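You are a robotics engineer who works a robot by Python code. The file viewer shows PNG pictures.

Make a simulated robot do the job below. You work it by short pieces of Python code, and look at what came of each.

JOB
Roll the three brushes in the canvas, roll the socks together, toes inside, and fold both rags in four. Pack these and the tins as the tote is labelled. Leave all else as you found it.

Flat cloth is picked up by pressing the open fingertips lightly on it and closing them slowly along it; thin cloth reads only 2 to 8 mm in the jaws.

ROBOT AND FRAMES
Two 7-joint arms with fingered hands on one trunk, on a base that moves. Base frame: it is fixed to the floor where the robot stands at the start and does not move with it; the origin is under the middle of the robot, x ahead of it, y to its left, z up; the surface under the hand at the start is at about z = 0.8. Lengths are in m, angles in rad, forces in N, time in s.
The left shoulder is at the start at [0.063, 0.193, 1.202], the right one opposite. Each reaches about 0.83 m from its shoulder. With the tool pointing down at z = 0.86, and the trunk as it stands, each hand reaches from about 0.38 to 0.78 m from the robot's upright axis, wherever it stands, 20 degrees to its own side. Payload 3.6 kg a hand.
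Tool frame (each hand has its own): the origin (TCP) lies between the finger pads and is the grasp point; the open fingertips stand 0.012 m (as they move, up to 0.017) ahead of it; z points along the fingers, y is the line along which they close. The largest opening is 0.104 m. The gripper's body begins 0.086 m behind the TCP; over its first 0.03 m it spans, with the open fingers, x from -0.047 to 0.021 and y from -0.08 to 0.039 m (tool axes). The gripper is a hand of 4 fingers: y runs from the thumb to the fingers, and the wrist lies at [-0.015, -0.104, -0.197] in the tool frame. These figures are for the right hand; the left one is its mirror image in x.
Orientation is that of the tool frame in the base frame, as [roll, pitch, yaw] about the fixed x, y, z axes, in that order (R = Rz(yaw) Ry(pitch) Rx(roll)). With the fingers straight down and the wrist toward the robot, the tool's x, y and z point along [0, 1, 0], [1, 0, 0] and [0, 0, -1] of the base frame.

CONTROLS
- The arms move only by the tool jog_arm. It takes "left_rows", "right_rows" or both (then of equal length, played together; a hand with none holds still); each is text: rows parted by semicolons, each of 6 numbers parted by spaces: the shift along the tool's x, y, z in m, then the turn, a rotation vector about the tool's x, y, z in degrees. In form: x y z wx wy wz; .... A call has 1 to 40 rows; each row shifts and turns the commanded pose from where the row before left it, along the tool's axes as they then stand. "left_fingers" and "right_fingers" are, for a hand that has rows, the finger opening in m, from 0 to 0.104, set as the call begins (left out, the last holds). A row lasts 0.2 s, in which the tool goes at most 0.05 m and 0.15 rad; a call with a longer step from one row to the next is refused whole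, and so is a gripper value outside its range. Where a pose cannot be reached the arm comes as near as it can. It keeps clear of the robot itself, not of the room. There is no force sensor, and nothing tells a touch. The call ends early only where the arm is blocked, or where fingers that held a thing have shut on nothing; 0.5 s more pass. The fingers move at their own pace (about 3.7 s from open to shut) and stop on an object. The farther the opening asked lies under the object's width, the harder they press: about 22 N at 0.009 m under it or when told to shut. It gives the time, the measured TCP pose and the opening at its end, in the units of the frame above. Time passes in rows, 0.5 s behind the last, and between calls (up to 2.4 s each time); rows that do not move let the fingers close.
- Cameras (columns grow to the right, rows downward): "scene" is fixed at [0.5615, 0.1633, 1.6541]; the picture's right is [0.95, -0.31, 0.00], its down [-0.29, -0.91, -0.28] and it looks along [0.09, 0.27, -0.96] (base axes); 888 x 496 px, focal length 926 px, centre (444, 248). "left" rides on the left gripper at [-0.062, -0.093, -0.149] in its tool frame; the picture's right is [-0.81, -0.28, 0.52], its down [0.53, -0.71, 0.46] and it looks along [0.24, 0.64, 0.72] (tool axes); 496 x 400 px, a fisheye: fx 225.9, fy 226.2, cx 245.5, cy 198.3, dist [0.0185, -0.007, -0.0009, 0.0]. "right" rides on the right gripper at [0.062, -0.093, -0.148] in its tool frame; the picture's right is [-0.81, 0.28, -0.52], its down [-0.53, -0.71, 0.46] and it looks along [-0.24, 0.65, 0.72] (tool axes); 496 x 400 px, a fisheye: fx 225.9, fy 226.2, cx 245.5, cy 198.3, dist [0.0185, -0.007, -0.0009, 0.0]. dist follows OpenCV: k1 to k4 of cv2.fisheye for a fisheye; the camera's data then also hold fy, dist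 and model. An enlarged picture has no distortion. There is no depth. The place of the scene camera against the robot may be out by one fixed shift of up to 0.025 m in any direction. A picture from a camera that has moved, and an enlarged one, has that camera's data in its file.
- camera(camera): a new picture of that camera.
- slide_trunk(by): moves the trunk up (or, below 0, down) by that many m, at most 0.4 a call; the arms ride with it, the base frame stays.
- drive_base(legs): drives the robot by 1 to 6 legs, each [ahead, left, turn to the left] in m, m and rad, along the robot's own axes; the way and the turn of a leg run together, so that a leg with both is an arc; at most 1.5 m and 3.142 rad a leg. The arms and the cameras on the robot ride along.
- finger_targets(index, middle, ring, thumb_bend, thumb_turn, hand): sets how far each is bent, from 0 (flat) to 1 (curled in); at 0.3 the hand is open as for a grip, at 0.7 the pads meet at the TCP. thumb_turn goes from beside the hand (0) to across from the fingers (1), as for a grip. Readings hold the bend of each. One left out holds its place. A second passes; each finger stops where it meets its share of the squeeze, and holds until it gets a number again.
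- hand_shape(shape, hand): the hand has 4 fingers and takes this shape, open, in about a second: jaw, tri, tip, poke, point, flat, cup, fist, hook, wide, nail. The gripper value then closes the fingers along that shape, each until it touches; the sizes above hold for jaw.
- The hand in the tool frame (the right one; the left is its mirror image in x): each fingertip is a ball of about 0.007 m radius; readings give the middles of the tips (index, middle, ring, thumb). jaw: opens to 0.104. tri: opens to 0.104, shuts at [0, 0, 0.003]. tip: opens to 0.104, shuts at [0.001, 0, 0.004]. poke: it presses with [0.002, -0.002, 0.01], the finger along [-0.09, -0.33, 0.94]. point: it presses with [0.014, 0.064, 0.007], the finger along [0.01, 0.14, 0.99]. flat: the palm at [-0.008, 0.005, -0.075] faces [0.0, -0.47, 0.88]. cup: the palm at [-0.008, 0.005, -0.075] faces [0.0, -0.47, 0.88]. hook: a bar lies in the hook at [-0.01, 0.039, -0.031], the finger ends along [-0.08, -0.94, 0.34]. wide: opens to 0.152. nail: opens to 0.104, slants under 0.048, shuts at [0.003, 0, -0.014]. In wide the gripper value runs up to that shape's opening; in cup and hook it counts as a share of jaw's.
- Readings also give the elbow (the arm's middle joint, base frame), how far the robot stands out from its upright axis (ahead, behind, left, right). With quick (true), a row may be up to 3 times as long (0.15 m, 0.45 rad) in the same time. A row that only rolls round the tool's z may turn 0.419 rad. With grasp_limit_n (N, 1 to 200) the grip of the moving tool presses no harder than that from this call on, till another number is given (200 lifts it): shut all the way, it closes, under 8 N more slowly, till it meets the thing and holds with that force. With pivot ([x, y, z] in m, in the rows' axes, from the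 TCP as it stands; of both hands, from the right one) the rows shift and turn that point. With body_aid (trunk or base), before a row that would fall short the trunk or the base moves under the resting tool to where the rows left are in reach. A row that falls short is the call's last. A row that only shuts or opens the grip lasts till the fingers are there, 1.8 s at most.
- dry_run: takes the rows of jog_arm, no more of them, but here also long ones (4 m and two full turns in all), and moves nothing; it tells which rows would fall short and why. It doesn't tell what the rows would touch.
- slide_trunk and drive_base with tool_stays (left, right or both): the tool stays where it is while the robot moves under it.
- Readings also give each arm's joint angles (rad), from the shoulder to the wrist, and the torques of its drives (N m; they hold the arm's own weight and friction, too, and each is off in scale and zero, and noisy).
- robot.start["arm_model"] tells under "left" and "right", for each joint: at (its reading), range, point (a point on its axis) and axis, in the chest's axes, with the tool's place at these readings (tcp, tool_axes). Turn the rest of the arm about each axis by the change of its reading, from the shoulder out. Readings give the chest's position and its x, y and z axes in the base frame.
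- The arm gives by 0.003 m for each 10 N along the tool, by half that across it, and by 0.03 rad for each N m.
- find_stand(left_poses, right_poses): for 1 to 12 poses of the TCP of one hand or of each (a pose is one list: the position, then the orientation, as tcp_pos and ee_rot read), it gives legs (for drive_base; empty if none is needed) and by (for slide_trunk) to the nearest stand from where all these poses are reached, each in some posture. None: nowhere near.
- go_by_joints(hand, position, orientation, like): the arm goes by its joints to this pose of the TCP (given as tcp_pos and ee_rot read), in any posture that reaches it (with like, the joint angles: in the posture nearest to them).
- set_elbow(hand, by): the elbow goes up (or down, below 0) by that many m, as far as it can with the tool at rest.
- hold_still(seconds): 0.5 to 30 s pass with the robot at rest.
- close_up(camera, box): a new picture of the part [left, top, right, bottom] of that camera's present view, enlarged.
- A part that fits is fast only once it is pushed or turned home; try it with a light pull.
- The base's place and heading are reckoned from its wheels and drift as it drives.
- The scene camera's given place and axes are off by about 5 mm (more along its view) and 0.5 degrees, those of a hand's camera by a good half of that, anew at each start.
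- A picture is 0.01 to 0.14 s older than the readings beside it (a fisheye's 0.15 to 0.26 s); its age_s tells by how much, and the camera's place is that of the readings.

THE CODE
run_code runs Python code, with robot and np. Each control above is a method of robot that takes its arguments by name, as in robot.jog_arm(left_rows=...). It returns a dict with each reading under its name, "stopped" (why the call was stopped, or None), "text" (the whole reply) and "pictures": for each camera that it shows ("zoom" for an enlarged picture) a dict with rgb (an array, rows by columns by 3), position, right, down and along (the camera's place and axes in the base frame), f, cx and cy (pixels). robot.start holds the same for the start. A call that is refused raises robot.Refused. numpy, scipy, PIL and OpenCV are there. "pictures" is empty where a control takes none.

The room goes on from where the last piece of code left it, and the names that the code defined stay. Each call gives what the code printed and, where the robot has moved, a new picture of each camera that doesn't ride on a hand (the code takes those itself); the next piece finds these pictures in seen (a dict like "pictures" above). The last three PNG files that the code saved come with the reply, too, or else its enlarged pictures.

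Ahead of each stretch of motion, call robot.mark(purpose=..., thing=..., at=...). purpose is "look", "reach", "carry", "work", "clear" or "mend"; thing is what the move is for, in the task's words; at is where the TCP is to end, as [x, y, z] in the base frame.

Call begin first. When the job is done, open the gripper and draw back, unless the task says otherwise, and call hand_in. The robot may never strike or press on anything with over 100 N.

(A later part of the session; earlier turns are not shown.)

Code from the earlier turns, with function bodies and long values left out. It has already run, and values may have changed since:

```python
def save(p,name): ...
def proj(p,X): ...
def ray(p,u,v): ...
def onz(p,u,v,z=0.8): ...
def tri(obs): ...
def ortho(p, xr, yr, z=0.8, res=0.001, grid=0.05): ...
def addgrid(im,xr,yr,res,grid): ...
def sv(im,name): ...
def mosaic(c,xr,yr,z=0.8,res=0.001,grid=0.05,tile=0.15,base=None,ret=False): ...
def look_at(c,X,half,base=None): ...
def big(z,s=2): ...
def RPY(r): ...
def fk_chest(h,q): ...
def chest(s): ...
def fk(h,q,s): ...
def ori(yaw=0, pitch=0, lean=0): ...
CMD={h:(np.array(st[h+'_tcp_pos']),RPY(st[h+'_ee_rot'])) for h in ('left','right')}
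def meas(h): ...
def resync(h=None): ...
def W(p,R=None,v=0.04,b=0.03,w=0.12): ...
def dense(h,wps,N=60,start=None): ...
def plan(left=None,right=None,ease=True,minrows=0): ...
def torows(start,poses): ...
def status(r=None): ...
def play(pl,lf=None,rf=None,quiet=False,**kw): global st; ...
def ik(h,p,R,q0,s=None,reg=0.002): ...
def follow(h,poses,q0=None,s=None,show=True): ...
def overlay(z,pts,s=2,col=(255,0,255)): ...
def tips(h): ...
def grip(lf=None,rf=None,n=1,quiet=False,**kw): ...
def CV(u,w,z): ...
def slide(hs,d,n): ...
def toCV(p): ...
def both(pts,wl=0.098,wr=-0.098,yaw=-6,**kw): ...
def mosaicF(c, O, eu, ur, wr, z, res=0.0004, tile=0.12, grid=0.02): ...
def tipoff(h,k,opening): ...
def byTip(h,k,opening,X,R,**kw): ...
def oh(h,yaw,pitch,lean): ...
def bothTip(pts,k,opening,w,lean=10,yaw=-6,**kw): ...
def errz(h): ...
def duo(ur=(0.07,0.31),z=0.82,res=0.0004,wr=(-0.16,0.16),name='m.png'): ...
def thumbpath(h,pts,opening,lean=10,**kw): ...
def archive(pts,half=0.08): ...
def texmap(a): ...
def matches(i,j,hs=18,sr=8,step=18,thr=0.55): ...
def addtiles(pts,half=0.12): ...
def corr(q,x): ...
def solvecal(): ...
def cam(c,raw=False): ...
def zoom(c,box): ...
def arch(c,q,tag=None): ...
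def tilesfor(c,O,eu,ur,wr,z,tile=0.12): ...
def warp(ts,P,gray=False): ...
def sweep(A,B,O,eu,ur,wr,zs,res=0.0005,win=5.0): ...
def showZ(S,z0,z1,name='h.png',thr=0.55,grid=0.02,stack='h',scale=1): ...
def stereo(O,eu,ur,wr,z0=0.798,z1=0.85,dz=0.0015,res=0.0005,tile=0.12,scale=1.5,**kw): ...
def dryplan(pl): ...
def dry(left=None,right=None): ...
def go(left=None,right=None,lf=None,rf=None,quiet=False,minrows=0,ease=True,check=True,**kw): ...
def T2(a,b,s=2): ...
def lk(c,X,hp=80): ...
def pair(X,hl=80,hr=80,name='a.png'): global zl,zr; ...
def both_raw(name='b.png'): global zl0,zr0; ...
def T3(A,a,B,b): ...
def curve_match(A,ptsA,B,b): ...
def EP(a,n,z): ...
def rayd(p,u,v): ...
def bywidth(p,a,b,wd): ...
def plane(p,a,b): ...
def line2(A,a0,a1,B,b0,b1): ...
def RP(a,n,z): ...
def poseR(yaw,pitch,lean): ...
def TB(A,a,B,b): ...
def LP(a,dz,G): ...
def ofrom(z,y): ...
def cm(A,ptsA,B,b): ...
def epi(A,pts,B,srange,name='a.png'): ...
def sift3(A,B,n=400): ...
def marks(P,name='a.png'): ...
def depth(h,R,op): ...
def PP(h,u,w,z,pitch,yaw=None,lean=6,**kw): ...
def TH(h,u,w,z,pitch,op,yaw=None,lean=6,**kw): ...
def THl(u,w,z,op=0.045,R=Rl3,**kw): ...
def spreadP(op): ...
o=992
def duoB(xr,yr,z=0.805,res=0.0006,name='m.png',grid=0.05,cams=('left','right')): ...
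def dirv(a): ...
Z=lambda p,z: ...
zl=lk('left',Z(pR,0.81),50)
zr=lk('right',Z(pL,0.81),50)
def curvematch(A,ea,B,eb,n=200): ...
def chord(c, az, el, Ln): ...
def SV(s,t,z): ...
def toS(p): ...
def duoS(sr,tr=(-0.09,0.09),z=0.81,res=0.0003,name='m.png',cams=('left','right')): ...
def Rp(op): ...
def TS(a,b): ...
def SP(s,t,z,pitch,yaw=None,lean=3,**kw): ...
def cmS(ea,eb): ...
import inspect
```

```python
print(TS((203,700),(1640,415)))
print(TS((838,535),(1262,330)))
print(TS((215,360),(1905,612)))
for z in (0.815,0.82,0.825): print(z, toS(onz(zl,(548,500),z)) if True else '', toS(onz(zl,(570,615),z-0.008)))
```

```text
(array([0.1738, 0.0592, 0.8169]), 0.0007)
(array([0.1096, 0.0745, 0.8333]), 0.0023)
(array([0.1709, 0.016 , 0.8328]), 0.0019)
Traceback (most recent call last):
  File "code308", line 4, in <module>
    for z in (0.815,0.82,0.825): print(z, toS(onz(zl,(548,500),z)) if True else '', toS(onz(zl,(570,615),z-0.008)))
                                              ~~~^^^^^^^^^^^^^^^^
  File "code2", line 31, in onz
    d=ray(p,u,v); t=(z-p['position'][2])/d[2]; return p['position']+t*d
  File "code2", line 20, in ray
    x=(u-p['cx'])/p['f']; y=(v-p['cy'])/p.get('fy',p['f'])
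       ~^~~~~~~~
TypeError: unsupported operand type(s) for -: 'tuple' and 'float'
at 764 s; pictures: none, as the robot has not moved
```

```python
for z in (0.815,0.82,0.825): print(z, toS(onz(zl,548,500,z)), toS(onz(zl,570,615,z-0.008)))
A=SV(0.1096,0.0745,0.8333);B=SV(0.171,0.016,0.833);print(A,B, np.degrees(np.arctan2(*(A-B)[1::-1]))-90)
print(SP(0.10,0.022,0.912,28,77))
print(byTip('right',1,0.04,[0.6,-0.4,0.83],oh('right',82,-45,3)))
print(tipoff)
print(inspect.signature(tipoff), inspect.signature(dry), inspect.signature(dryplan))
```

```text
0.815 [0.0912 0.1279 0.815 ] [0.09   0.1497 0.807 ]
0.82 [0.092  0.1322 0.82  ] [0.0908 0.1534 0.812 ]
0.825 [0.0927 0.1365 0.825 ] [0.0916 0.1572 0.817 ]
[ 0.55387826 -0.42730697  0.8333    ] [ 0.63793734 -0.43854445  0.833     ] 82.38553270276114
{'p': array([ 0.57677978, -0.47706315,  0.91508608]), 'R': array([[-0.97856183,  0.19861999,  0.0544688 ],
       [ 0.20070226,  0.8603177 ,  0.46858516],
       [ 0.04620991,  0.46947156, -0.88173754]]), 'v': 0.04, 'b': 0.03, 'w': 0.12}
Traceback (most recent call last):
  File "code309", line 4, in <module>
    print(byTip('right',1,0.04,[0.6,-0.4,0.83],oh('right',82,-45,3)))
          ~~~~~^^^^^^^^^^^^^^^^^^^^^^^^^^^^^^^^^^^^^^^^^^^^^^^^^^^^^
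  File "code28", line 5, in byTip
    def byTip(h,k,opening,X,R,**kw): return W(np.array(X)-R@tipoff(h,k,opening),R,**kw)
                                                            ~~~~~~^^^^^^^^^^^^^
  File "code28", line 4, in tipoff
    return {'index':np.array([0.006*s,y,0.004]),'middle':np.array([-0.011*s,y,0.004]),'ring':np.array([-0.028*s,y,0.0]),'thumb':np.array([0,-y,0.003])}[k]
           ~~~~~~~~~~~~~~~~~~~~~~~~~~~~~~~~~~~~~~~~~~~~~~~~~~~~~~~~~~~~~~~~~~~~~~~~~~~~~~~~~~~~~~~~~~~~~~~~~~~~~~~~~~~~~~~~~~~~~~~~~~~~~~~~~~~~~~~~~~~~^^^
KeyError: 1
at 764 s; pictures: none, as the robot has not moved
```

```python
print(zl['rgb'].shape, zl['cx'], zl['cy'], zl['f'])
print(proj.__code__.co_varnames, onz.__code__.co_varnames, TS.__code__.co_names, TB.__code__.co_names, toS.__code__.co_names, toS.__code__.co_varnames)
print(proj(zl,A))
print(onz(zl,838,535,0.8333), toS(onz(zl,838,535,0.8333)))
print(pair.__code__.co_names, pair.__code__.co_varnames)
```

```text
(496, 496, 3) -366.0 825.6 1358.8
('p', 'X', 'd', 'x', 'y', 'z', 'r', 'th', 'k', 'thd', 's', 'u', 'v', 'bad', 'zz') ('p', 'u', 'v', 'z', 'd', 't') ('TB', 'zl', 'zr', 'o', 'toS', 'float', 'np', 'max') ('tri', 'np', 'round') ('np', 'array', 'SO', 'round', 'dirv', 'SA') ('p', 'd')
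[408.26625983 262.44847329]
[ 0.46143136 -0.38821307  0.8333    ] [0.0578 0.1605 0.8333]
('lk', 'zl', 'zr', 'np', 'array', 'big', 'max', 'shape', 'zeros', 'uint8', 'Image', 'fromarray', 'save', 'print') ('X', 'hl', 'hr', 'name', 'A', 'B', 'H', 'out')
at 764 s; pictures: none, as the robot has not moved
```

```python
for z in (0.815,0.82,0.825): print(z, onz(zl,548/2,500/2,z).round(4), onz(zl,570/2,615/2,z-0.008).round(4), onz(zl,750/2,780/2,z-0.008).round(4))
print('cuff corner',SV(0.1738,0.0592,0.8169))
print('lower sock right edge', onz(zl,355/2,455/2,0.806).round(4), onz(zl,160/2,660/2,0.806).round(4), onz(zl,0,800/2,0.806).round(4))
print('rear', SV(0.034,0.041,0.819), SV(0.052,0,0.82), SV(0.07,-0.06,0.82))
```

```text
0.815 [ 0.5958 -0.4425  0.815 ] [ 0.5882 -0.4341  0.807 ] [ 0.5557 -0.4171  0.807 ]
0.82 [ 0.592  -0.4376  0.82  ] [ 0.5847 -0.4295  0.812 ] [ 0.5528 -0.4129  0.812 ]
0.825 [ 0.5883 -0.4326  0.825 ] [ 0.5812 -0.4249  0.817 ] [ 0.55   -0.4086  0.817 ]
cuff corner [ 0.61481027 -0.40194912  0.8169    ]
lower sock right edge [ 0.631  -0.4532  0.806 ] [ 0.6329 -0.4149  0.806 ] [ 0.6377 -0.388   0.806 ]
rear [ 0.51240738 -0.4988456   0.819     ] [ 0.55106888 -0.52143517  0.82      ] [ 0.6008983  -0.55939605  0.82      ]
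at 764 s; pictures: none, as the robot has not moved
```

```python
R1=oh('right',83,-33,3)
th=np.array([0.599,-0.462,0.852])
w0=byTip('right','thumb',0.035,th+[0.002,0.012,0.03],R1)
w1=byTip('right','thumb',0.035,th,R1,v=0.02)
R2=oh('right',72,-45,3)
w3=byTip('right','thumb',0.0,th+[0,0,-0.006]-0.055*dirv(79),R2)
try: print(dry(None,[w0,w1,w3]))
except Exception as e: print(e)
print(w0['p'],w1['p'],w3['p'])
for k in ('index','middle','ring','thumb'): print(k,(w1['p']+R1@tipoff('right',k,0.035)).round(4))
```

```text
True
[ 0.60390989 -0.42758914  0.87089659] [ 0.60190989 -0.43958914  0.84089659] [ 0.59094826 -0.50897954  0.84281511]
index [ 0.5981 -0.42    0.8242]
middle [ 0.6149 -0.4226  0.8234]
ring [ 0.6321 -0.423   0.8261]
thumb [ 0.599 -0.462  0.852]
at 764 s; pictures: scene
```

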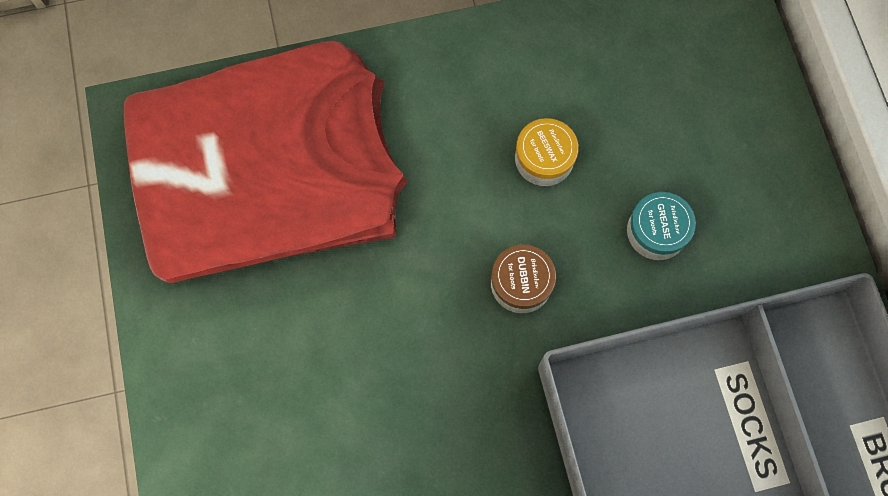

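```python
robot.mark(purpose='reach',thing='socks',at=list(map(float,w1['p'])))
go(right=[w0,w1],rf=0.035)
pair(np.array([0.595,-0.45,0.83]),45,70)
```

```text
left: p=[ 0.5203 -0.1999  0.9001] err=[0.3 0.1 0.1]mm 0.1deg open=0.021 q=[ 1.19  1.44 -1.12  2.27  0.93 -0.78  0.69]
right: p=[ 0.6016 -0.4401  0.8408] err=[-0.3 -0.5 -0.1]mm 0.2deg open=0.0351 q=[ 1.69  0.09 -1.52  1.05  1.36 -1.41 -0.55]
t 766.8 stopped None chest [0.1304, -0.4068, 1.2117] base [0.0879, -0.405, -0.093]
right pic starts at col 992 (992, 992, 3) (992, 992, 3)
at 767 s; pictures: scene, a.png
```

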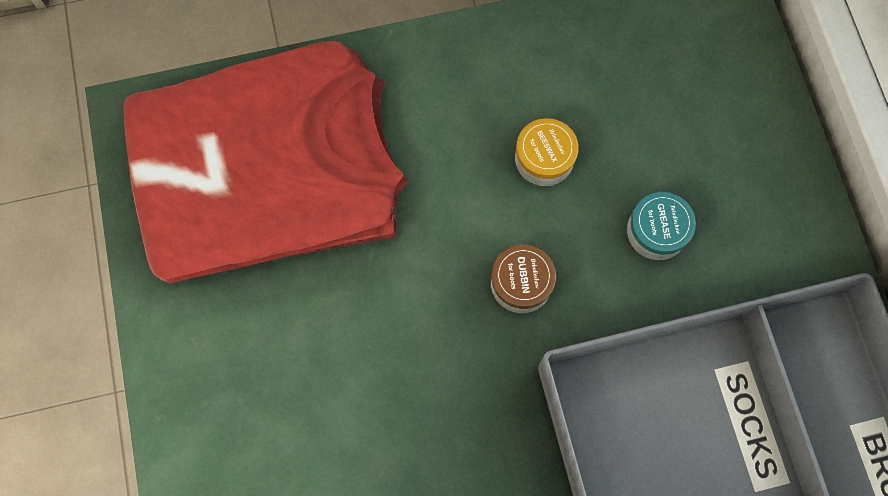

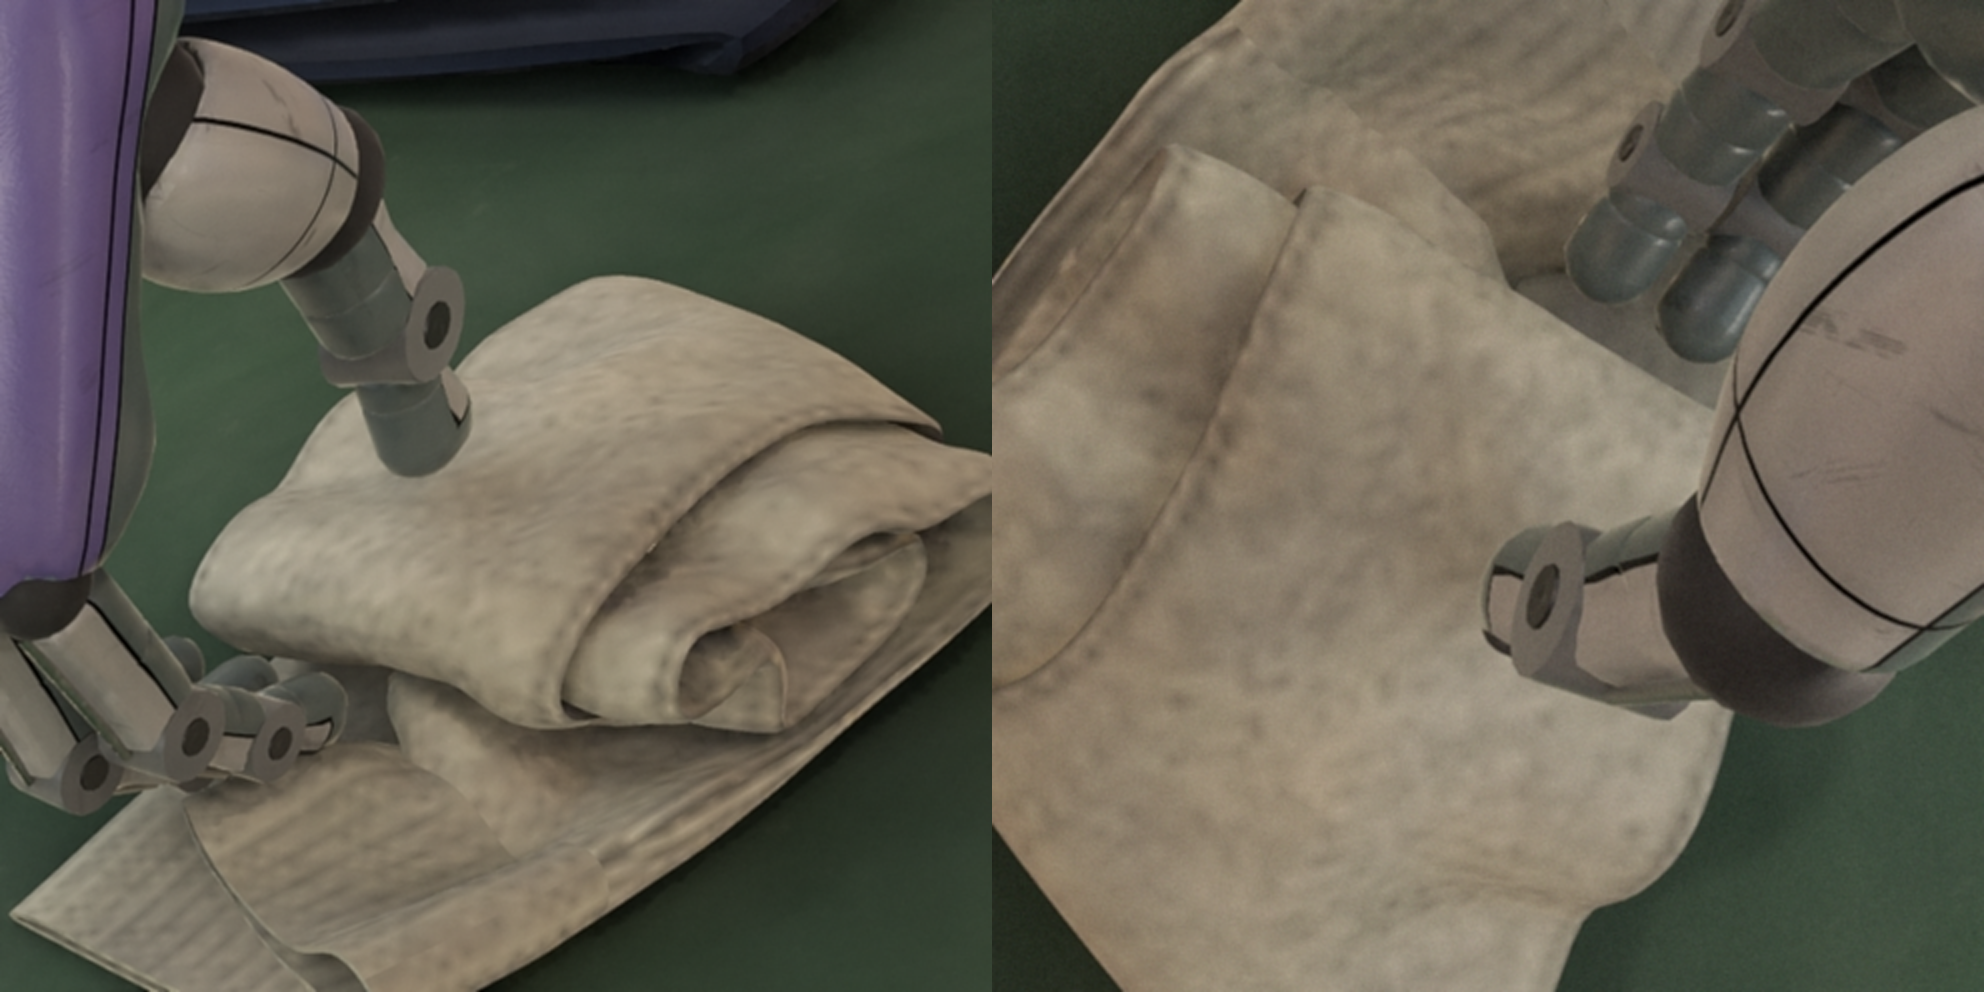

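```python
robot.mark(purpose='work',thing='socks',at=[0.599,-0.457,0.838])
pl=[]
n=7
for i in range(1,n+1):
    f=i/n
    op=max(0.004,0.035-0.028*0.2*i)
    R=oh('right',83,-33-12*f,3)
    w=byTip('right','thumb',op,th+[0,0,-0.010*f],R)
    pl.append((w['p'],R))
pl+= [pl[-1]]*1
play({'right':pl},rf=0.0,grasp_limit_n=15)
pair(np.array([0.59,-0.46,0.83]),45,70)
```

```text
left: p=[ 0.5203 -0.2     0.9001] err=[0.3 0.  0.1]mm 0.1deg open=0.021 q=[ 1.19  1.44 -1.12  2.27  0.93 -0.78  0.69]
right: p=[ 0.6001 -0.4534  0.838 ] err=[-0.1 -0.2  0.6]mm 0.3deg open=0.0 q=[ 1.71 -0.04 -1.6   0.9   1.31 -1.52 -0.54]
t 768.8 stopped None chest [0.1304, -0.4069, 1.2117] base [0.0879, -0.405, -0.093]
right pic starts at col 992 (992, 992, 3) (992, 992, 3)
at 769 s; pictures: scene, a.png
```

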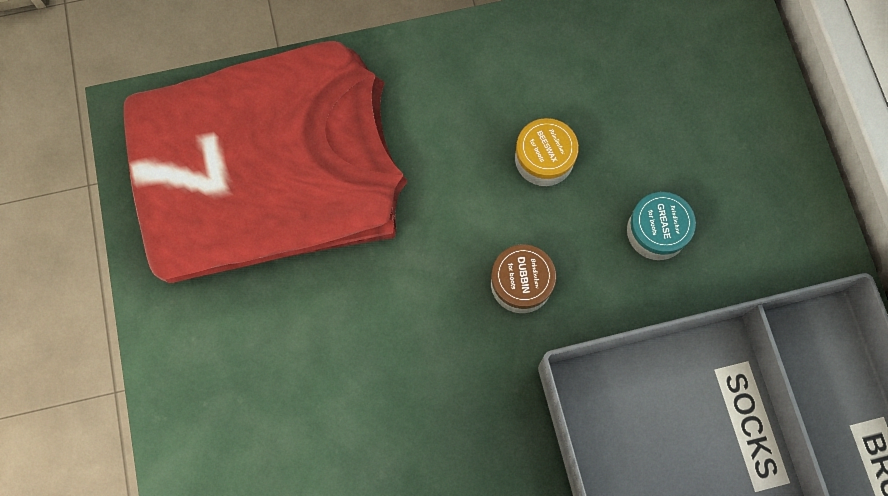

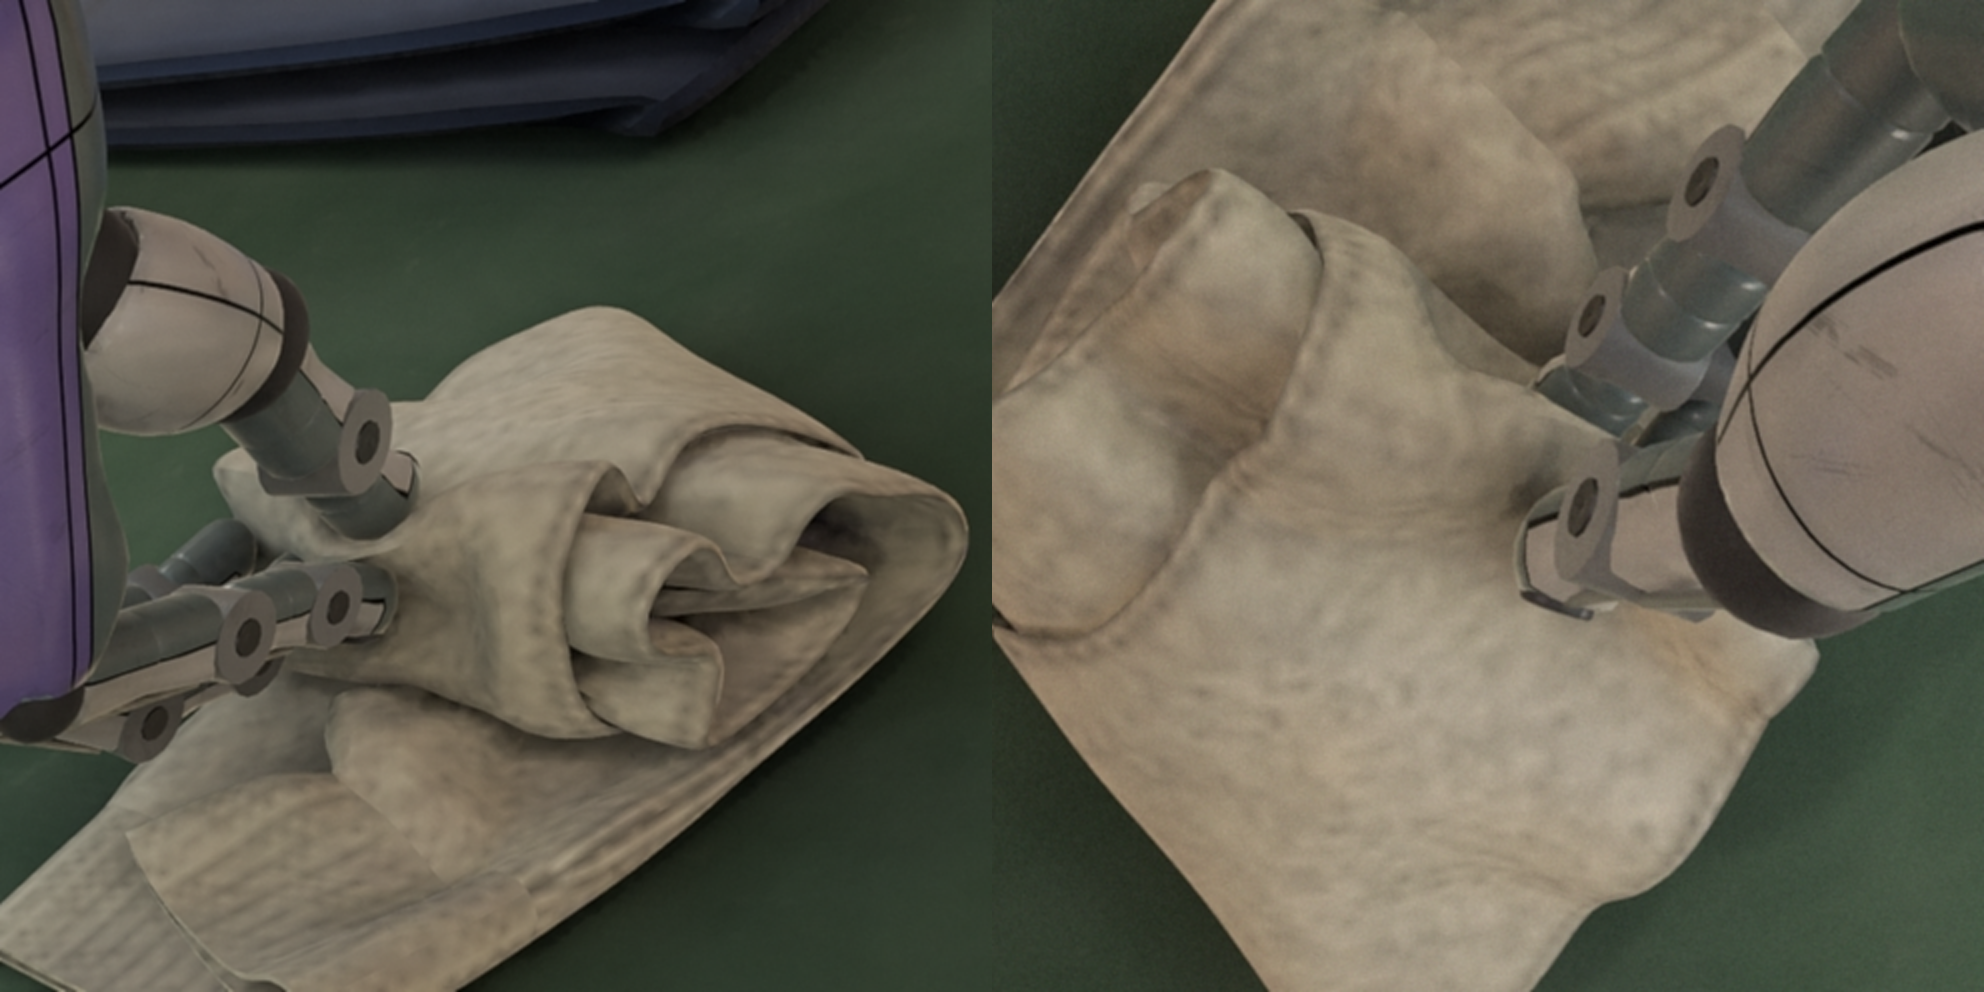

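```python
p0=CMD['right'][0].copy()
p1=p0-0.04*dirv(79)+[0,0,0.002]
robot.mark(purpose='work',thing='socks',at=list(map(float,p1)))
try:
    go(right=[W(p1,oh('right',75,-48,3),v=0.01)])
except Exception as e: print(e)
pair(np.array([0.58,-0.48,0.83]),48,85)
```

```text
left: p=[ 0.5203 -0.1999  0.9   ] err=[0.3 0.1 0. ]mm 0.1deg open=0.021 q=[ 1.19  1.44 -1.12  2.27  0.94 -0.78  0.69]
right: p=[ 0.5922 -0.493   0.8393] err=[-0.4 -0.5 -0.1]mm 0.2deg open=0.0 q=[ 1.73  0.06 -1.63  0.98  1.34 -1.55 -0.42]
t 771.0 stopped None chest [0.1307, -0.4068, 1.2108] base [0.0879, -0.405, -0.093]
right pic starts at col 992 (992, 992, 3) (992, 992, 3)
at 771 s; pictures: scene, a.png
```

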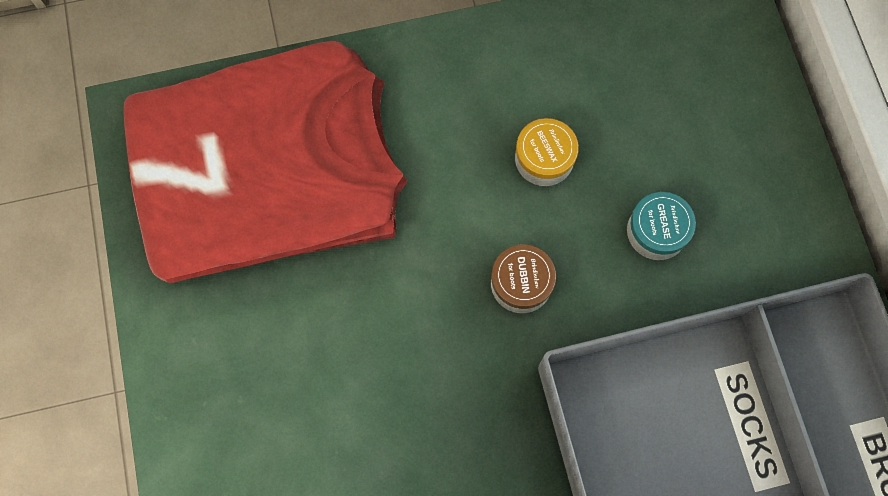

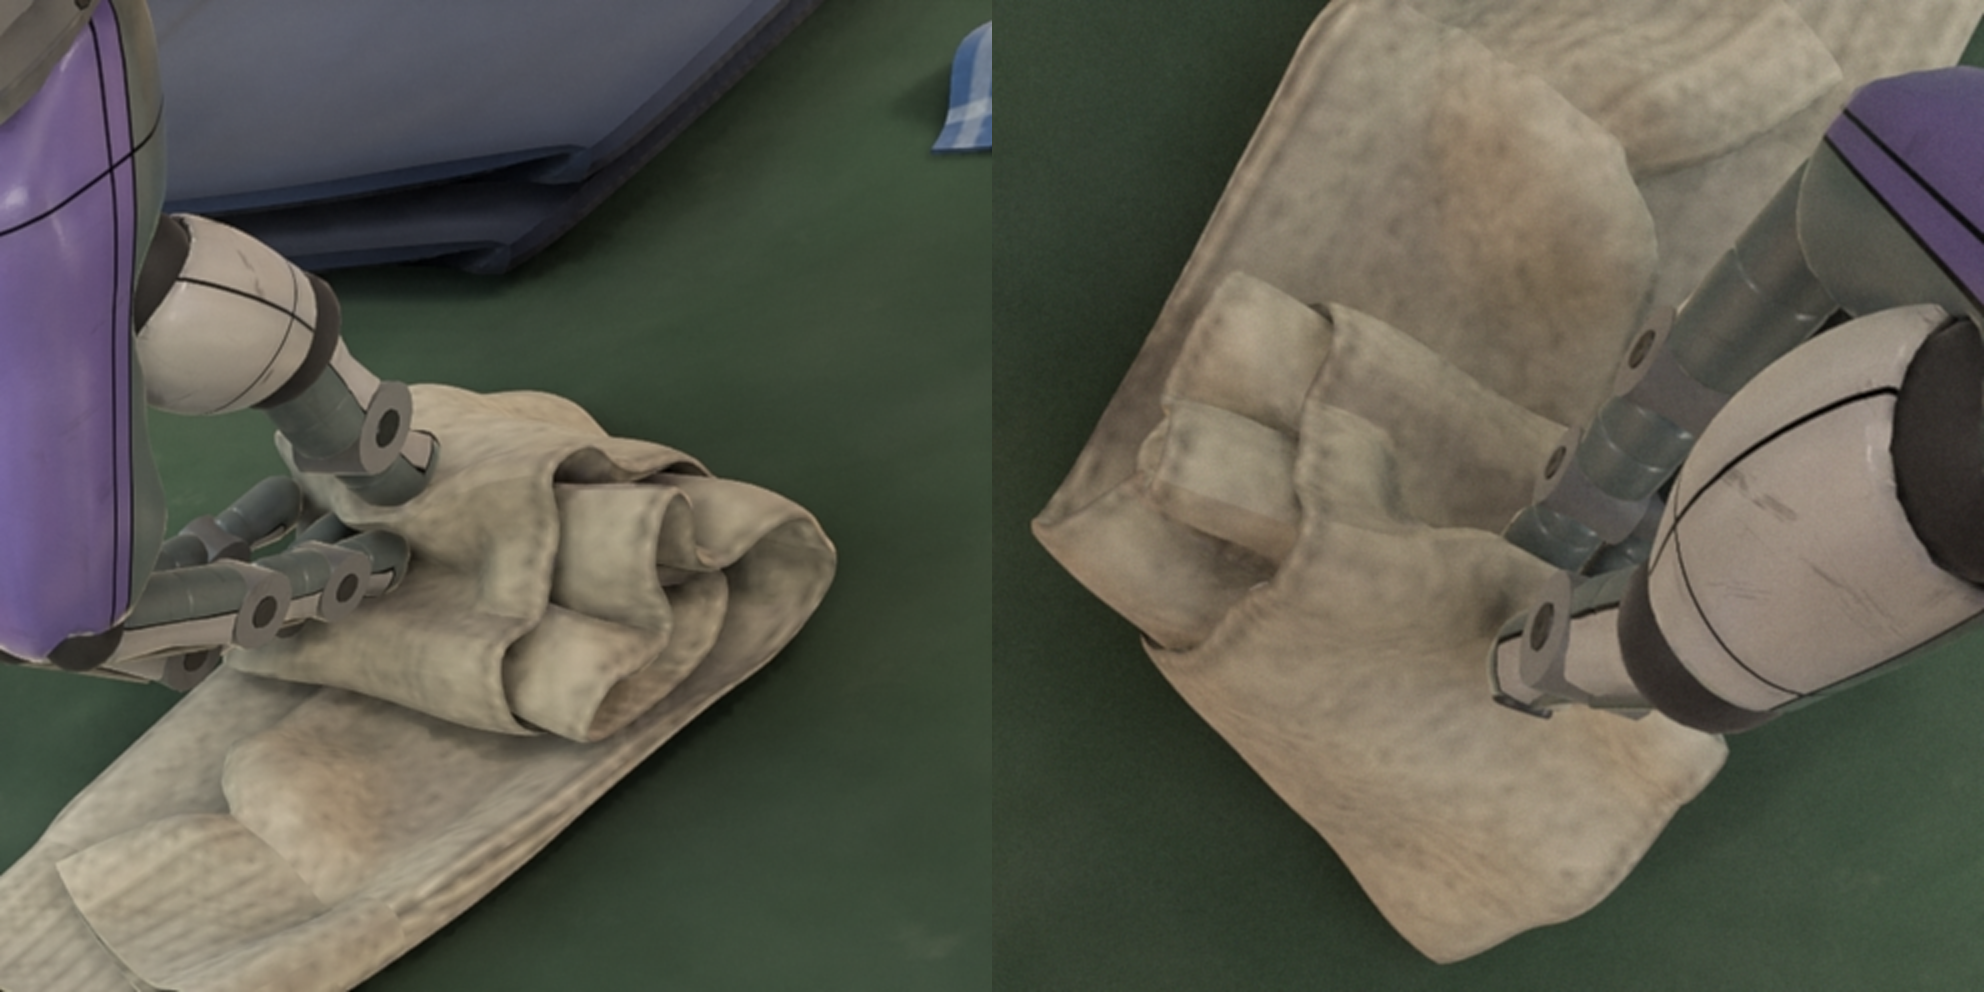

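```python
p0=CMD['right'][0].copy()
robot.mark(purpose='clear',thing='socks',at=[0.58,-0.50,0.915])
try: grip(rf=0.022)
except Exception as e: print(e)
R=CMD['right'][1]
go(right=[W(p0-0.03*R[:,2]+[0,0,0.012],R,v=0.02),W([0.59,-0.48,0.905],oh('right',72,-15,3)),W([0.58,-0.50,0.915],oh('right',68,28,3))],rf=0.022)
pair(np.array([0.575,-0.47,0.825]),55,90)
```

```text
left: p=[ 0.5202 -0.2     0.9   ] err=[0.2 0.  0. ]mm 0.1deg open=0.021 q=[ 1.19  1.44 -1.12  2.27  0.94 -0.78  0.69]
right: p=[ 0.5922 -0.4928  0.8394] err=[-0.4 -0.3 -0. ]mm 0.2deg open=0.0227 q=[ 1.73  0.06 -1.63  0.98  1.34 -1.55 -0.42]
t 772.3 stopped None chest [0.1307, -0.4069, 1.2108] base [0.0879, -0.405, -0.093]
left: p=[ 0.5202 -0.2     0.9001] err=[0.2 0.  0.1]mm 0.1deg open=0.021 q=[ 1.19  1.44 -1.12  2.27  0.94 -0.78  0.69]
right: p=[ 0.5795 -0.5014  0.9153] err=[-0.5 -1.4  0.3]mm 0.2deg open=0.0225 q=[ 1.21  0.82 -0.97  1.69  1.94 -0.76 -0.97]
t 775.4 stopped None chest [0.1307, -0.407, 1.2107] base [0.0879, -0.405, -0.093]
right pic starts at col 992 (992, 992, 3) (992, 992, 3)
at 775 s; pictures: scene, a.png
```

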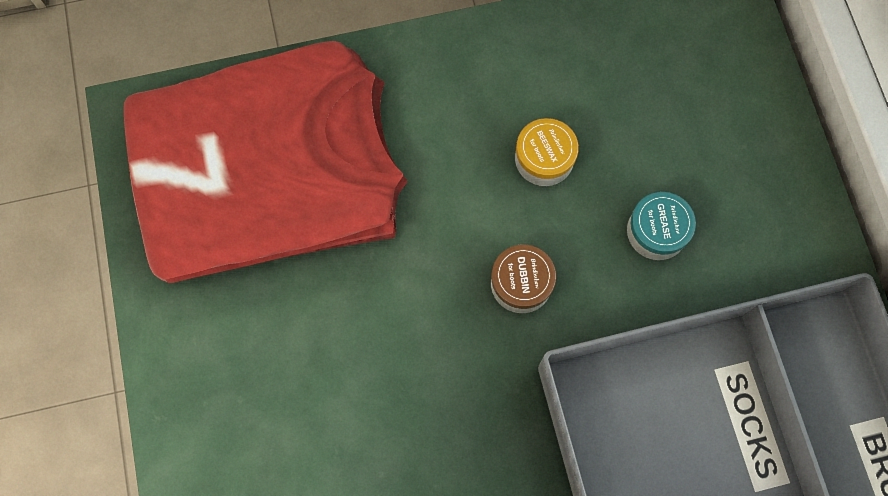

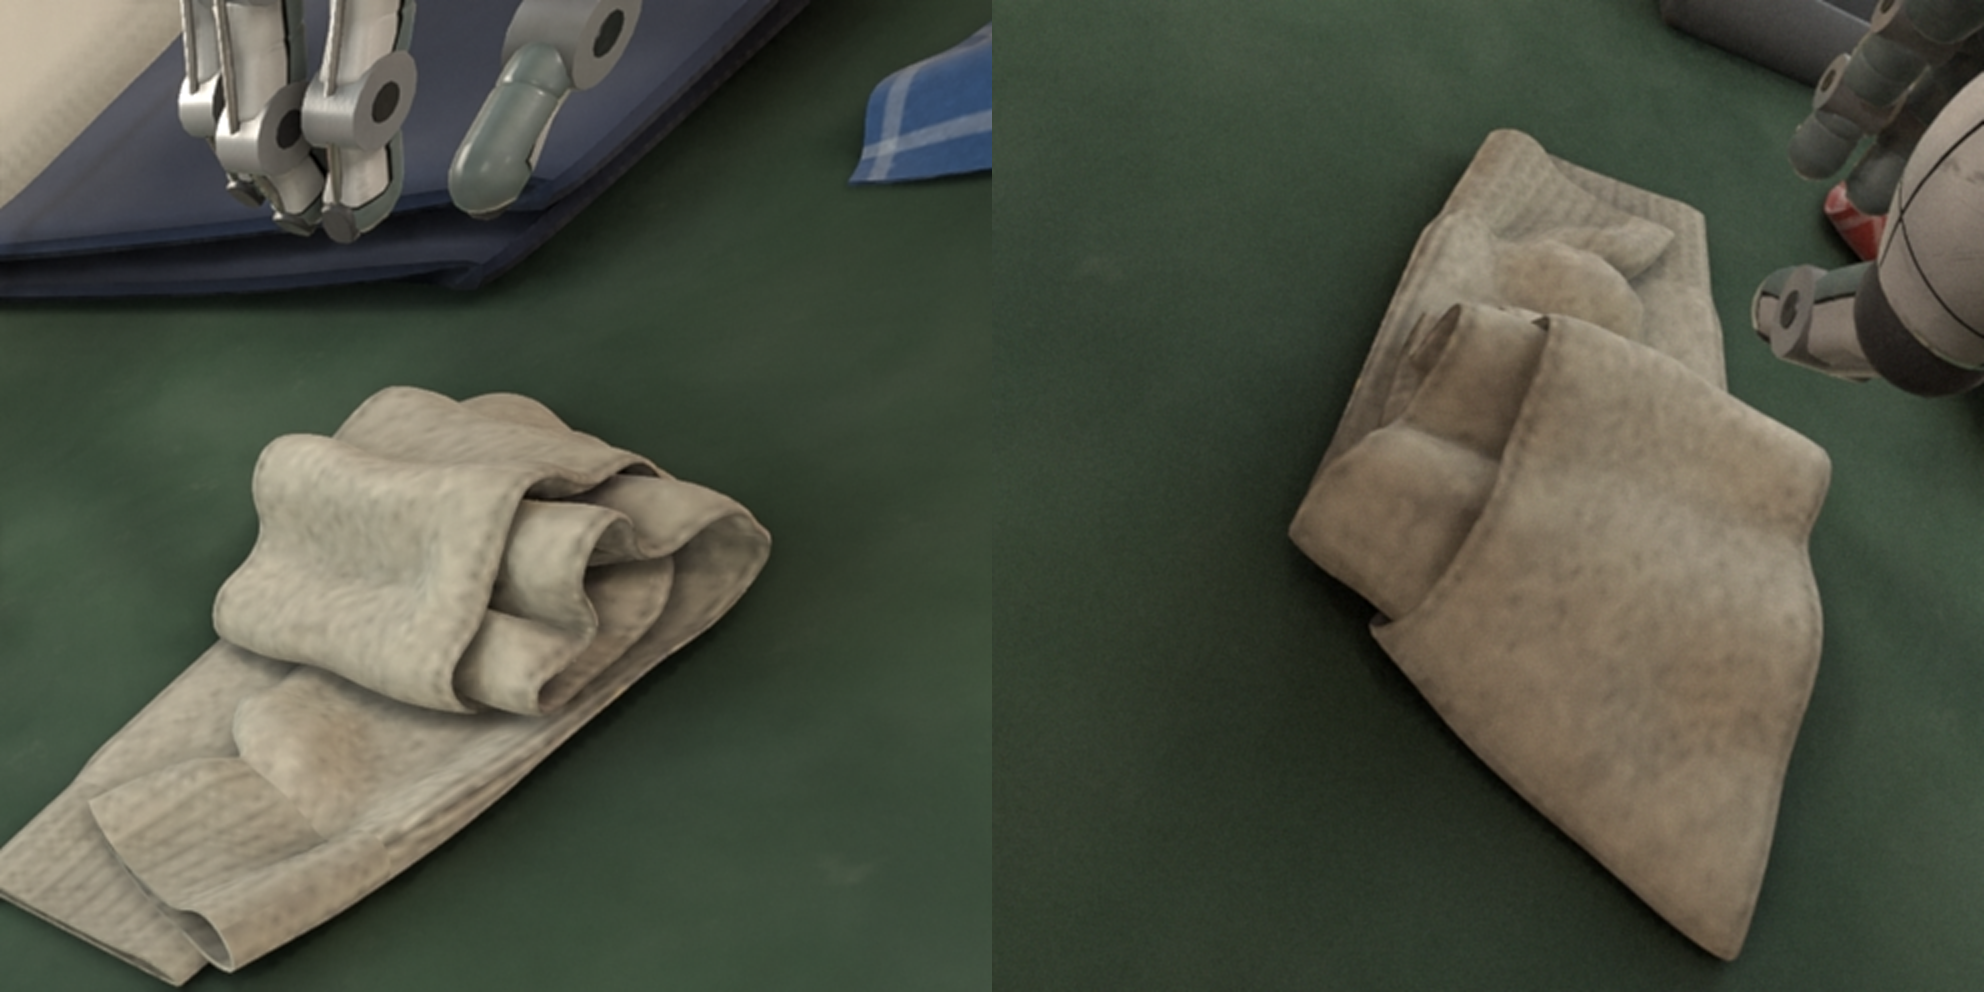

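```python
def TP(a,b): return TB(zl,a,zr,(b[0]-o,b[1]))
import dis
for nm,a,b in [('rearL',(770,540),(1290,535)),('rearR',(505,395),(1730,955)),('ftopL',(522,488),(1547,317)),('ftopR',(265,445),(1828,460)),('cuffUR',(92,800),(1672,235)),('cuffL',(228,965),(1495,135)),('midR',(385,388),(1818,640))]:
    r=TS(a,b); print(nm,SV(*r[0]).round(4),r[1])
print('fbotL',onz(zl,460/2,700/2,0.818).round(4),'fbotR',onz(zl,215/2,615/2,0.818).round(4),'fbot inner',onz(zl,540/2,705/2,0.815).round(4))
print('rear outer L',onz(zr,(1372-o)/2,628/2,0.818).round(4),'rear R',onz(zr,(1730-o)/2,960/2,0.812).round(4),onz(zr,(1550-o)/2,820/2,0.815).round(4))
print('cuff LR',onz(zr,(1703-o)/2,212/2,0.804).round(4),'cuff LL',onz(zl,180/2,985/2,0.804).round(4))
duoB((0.48,0.70),(-0.62,-0.34),0.82,0.0003,grid=0.02)
```

```text
rearL [ 0.5072 -0.5165  0.8201] 0.0001
rearR [ 0.6024 -0.5892  0.8074] 0.0015
ftopL [ 0.5462 -0.4829  0.8553] 0.0
ftopR [ 0.6274 -0.5086  0.8478] 0.0005
cuffUR [ 0.6142 -0.401   0.8188] 0.0015
cuffL [ 0.5492 -0.3662  0.815 ] 0.0016
midR [ 0.6163 -0.5479  0.8377] 0.0004
fbotL [ 0.5436 -0.4571  0.818 ] fbotR [ 0.6245 -0.4761  0.818 ] fbot inner [ 0.5277 -0.4624  0.815 ]
rear outer L [ 0.5249 -0.5331  0.818 ] rear R [ 0.5974 -0.5909  0.812 ] [ 0.5612 -0.5663  0.815 ]
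cuff LR [ 0.6466 -0.3629  0.804 ] cuff LL [ 0.5604 -0.363   0.804 ]
at 775 s; pictures: m.png
```

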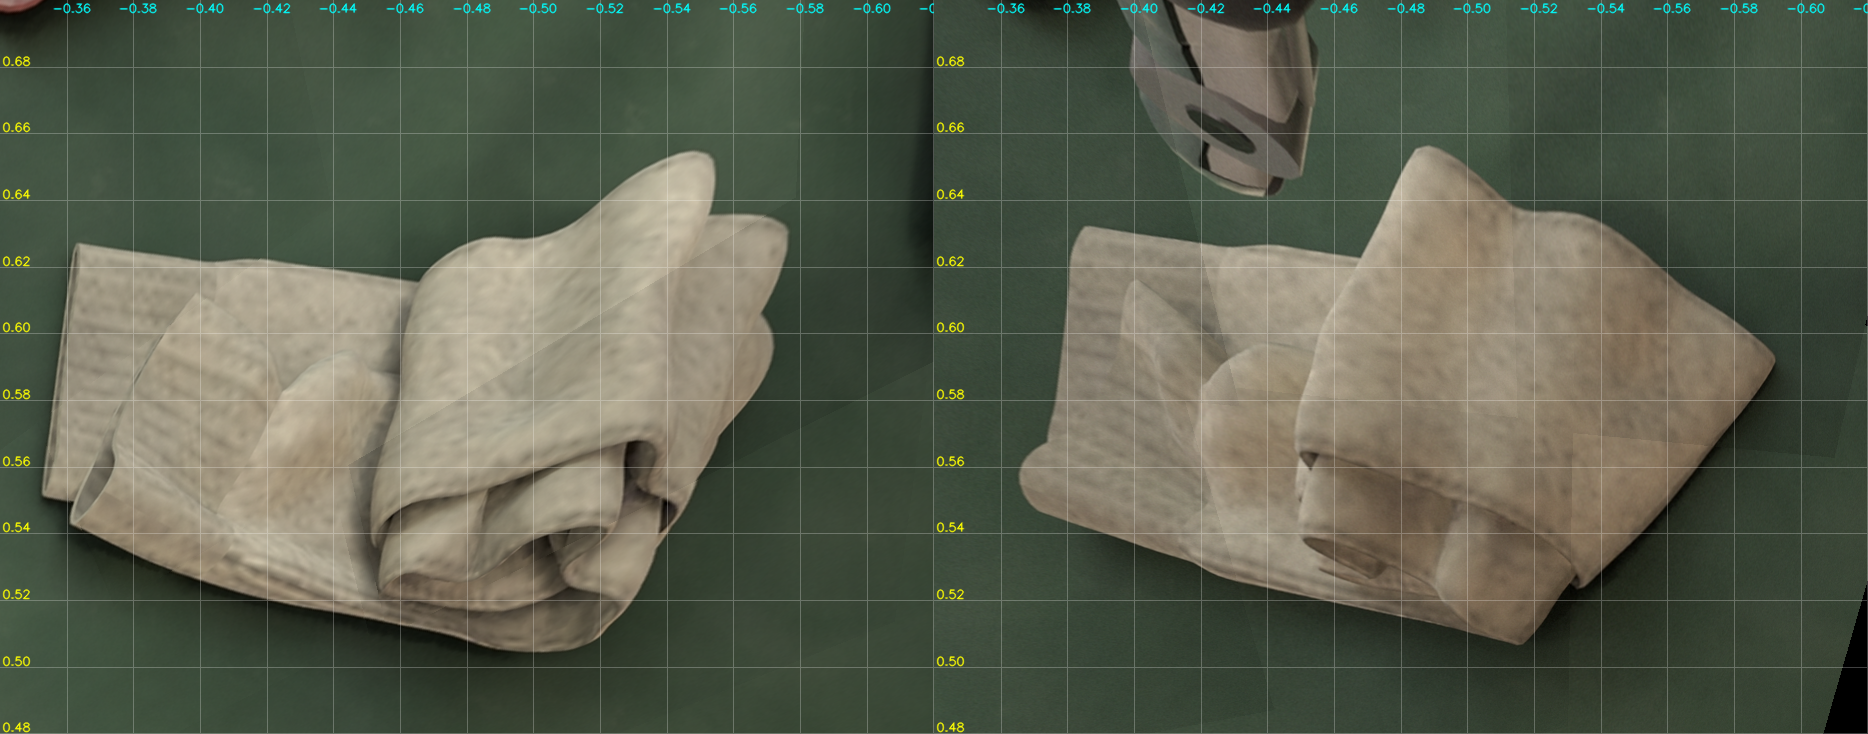

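```python
def PP(X,yaw,pitch,h='right',lean=3,**kw):
    R=oh(h,yaw,pitch,lean); return W(np.array(X,float)-R@np.array([0,0,0.0035]),R,**kw)
Ra=oh('right',61,33,3)
th=np.array([0.542,-0.560,0.8105])
wa0=byTip('right','thumb',0.055,th+[-0.002,-0.004,0.035],Ra)
wa=byTip('right','thumb',0.055,th,Ra,v=0.02)
piv=np.array([0.578,-0.465,0.81])
d=dirv(77)
path=[PP([0.563,-0.522,0.82],61,33),PP([0.567,-0.505,0.85],68,5),PP(piv-0.01*d+[0,0,0.06],76,-25),PP(piv+0.035*d+[0,0,0.056],84,-48),PP(piv+0.08*d+[0,0,0.036],90,-58)]
for i in range(len(path)):
    try: print(i,dry(None,[wa0,wa]+path[:i+1]))
    except Exception as e: print(i,e)
```

```text
0 True
1 True
2 True
3 True
DRY: ['right hand would fall short: row 19 (row 19: joint 2 at its end (1 is at the shoulder); short by 0.012 m and 0.052 rad; the last pose is in reach with the trunk moved by -0.05 m; with body_aid the robot looks for a place from which the rows are in reach)']
4 False
at 775 s; pictures: scene
```

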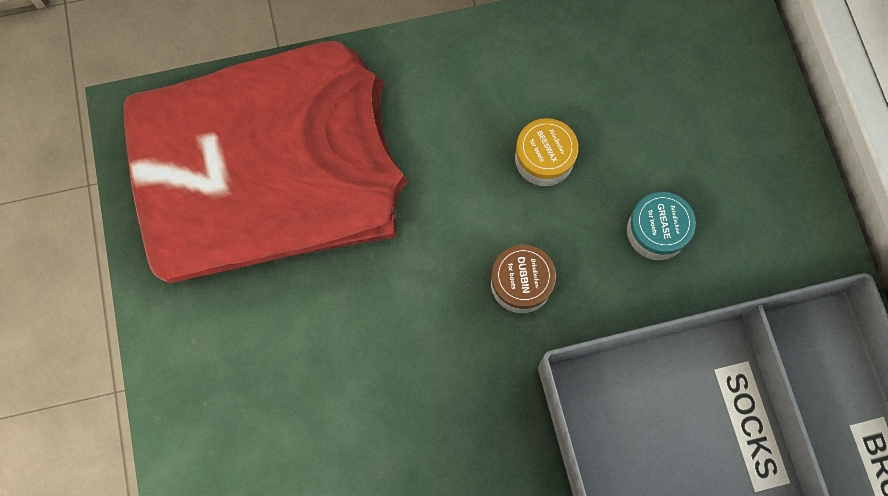

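```python
for yaw,pit,lean,dd in [(90,-52,10,0.08),(86,-52,3,0.08),(90,-58,12,0.08),(90,-50,3,0.09),(90,-55,15,0.095)]:
    print(yaw,pit,lean,dd,dry(None,[wa0,wa]+path[:4]+[PP(piv+dd*d+[0,0,0.036],yaw,pit,lean=lean)]))
```

```text
DRY: ['right hand would fall short: row 19 (row 19: joint 2 at its end (1 is at the shoulder); short by 0.014 m and 0.035 rad; the last pose is in reach with the trunk moved by -0.05 m; with body_aid the robot looks for a place from which the rows are in reach)']
90 -52 10 0.08 False
DRY: ['right hand would fall short: row 19 (row 19: joint 2 at its end (1 is at the shoulder); short by 0.003 m and 0.0 rad; the last pose is in reach with the trunk moved by -0.05 m; with body_aid the robot looks for a place from which the rows are in reach)']
86 -52 3 0.08 False
DRY: ['right hand would fall short: row 18, 19 (row 18: joint 2 at its end (1 is at the shoulder); short by 0.008 m and 0.035 rad; the last pose is in reach with the trunk moved by -0.15 m; with body_aid the robot looks for a place from which the rows are in reach)']
90 -58 12 0.08 False
90 -50 3 0.09 True
DRY: ['right hand would fall short: row 18, 19 (row 18: joint 2 at its end (1 is at the shoulder); short by 0.014 m and 0.035 rad; the last pose is in reach with the trunk moved by -0.3 m; with body_aid the robot looks for a place from which the rows are in reach)']
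90 -55 15 0.095 False
at 775 s; pictures: scene
```

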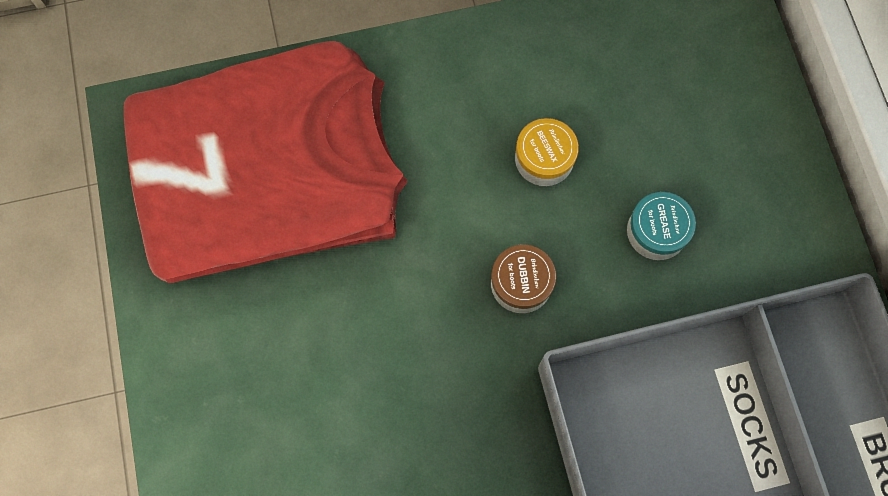

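```python
robot.mark(purpose='reach',thing='socks',at=list(map(float,wa['p'])))
go(right=[wa0,wa],rf=0.055)
pair(np.array([0.56,-0.52,0.825]),50,80)
```

```text
left: p=[ 0.5202 -0.2     0.9001] err=[0.2 0.  0.1]mm 0.1deg open=0.021 q=[ 1.19  1.44 -1.12  2.27  0.94 -0.78  0.69]
right: p=[ 0.5552 -0.5361  0.8318] err=[-0.4 -0.3 -0.3]mm 0.2deg open=0.0533 q=[ 0.88  0.84 -0.83  1.62  2.12 -0.63 -1.35]
t 776.8 stopped None chest [0.1306, -0.4069, 1.2108] base [0.0879, -0.4051, -0.093]
right pic starts at col 992 (992, 992, 3) (992, 992, 3)
at 777 s; pictures: scene, a.png
```

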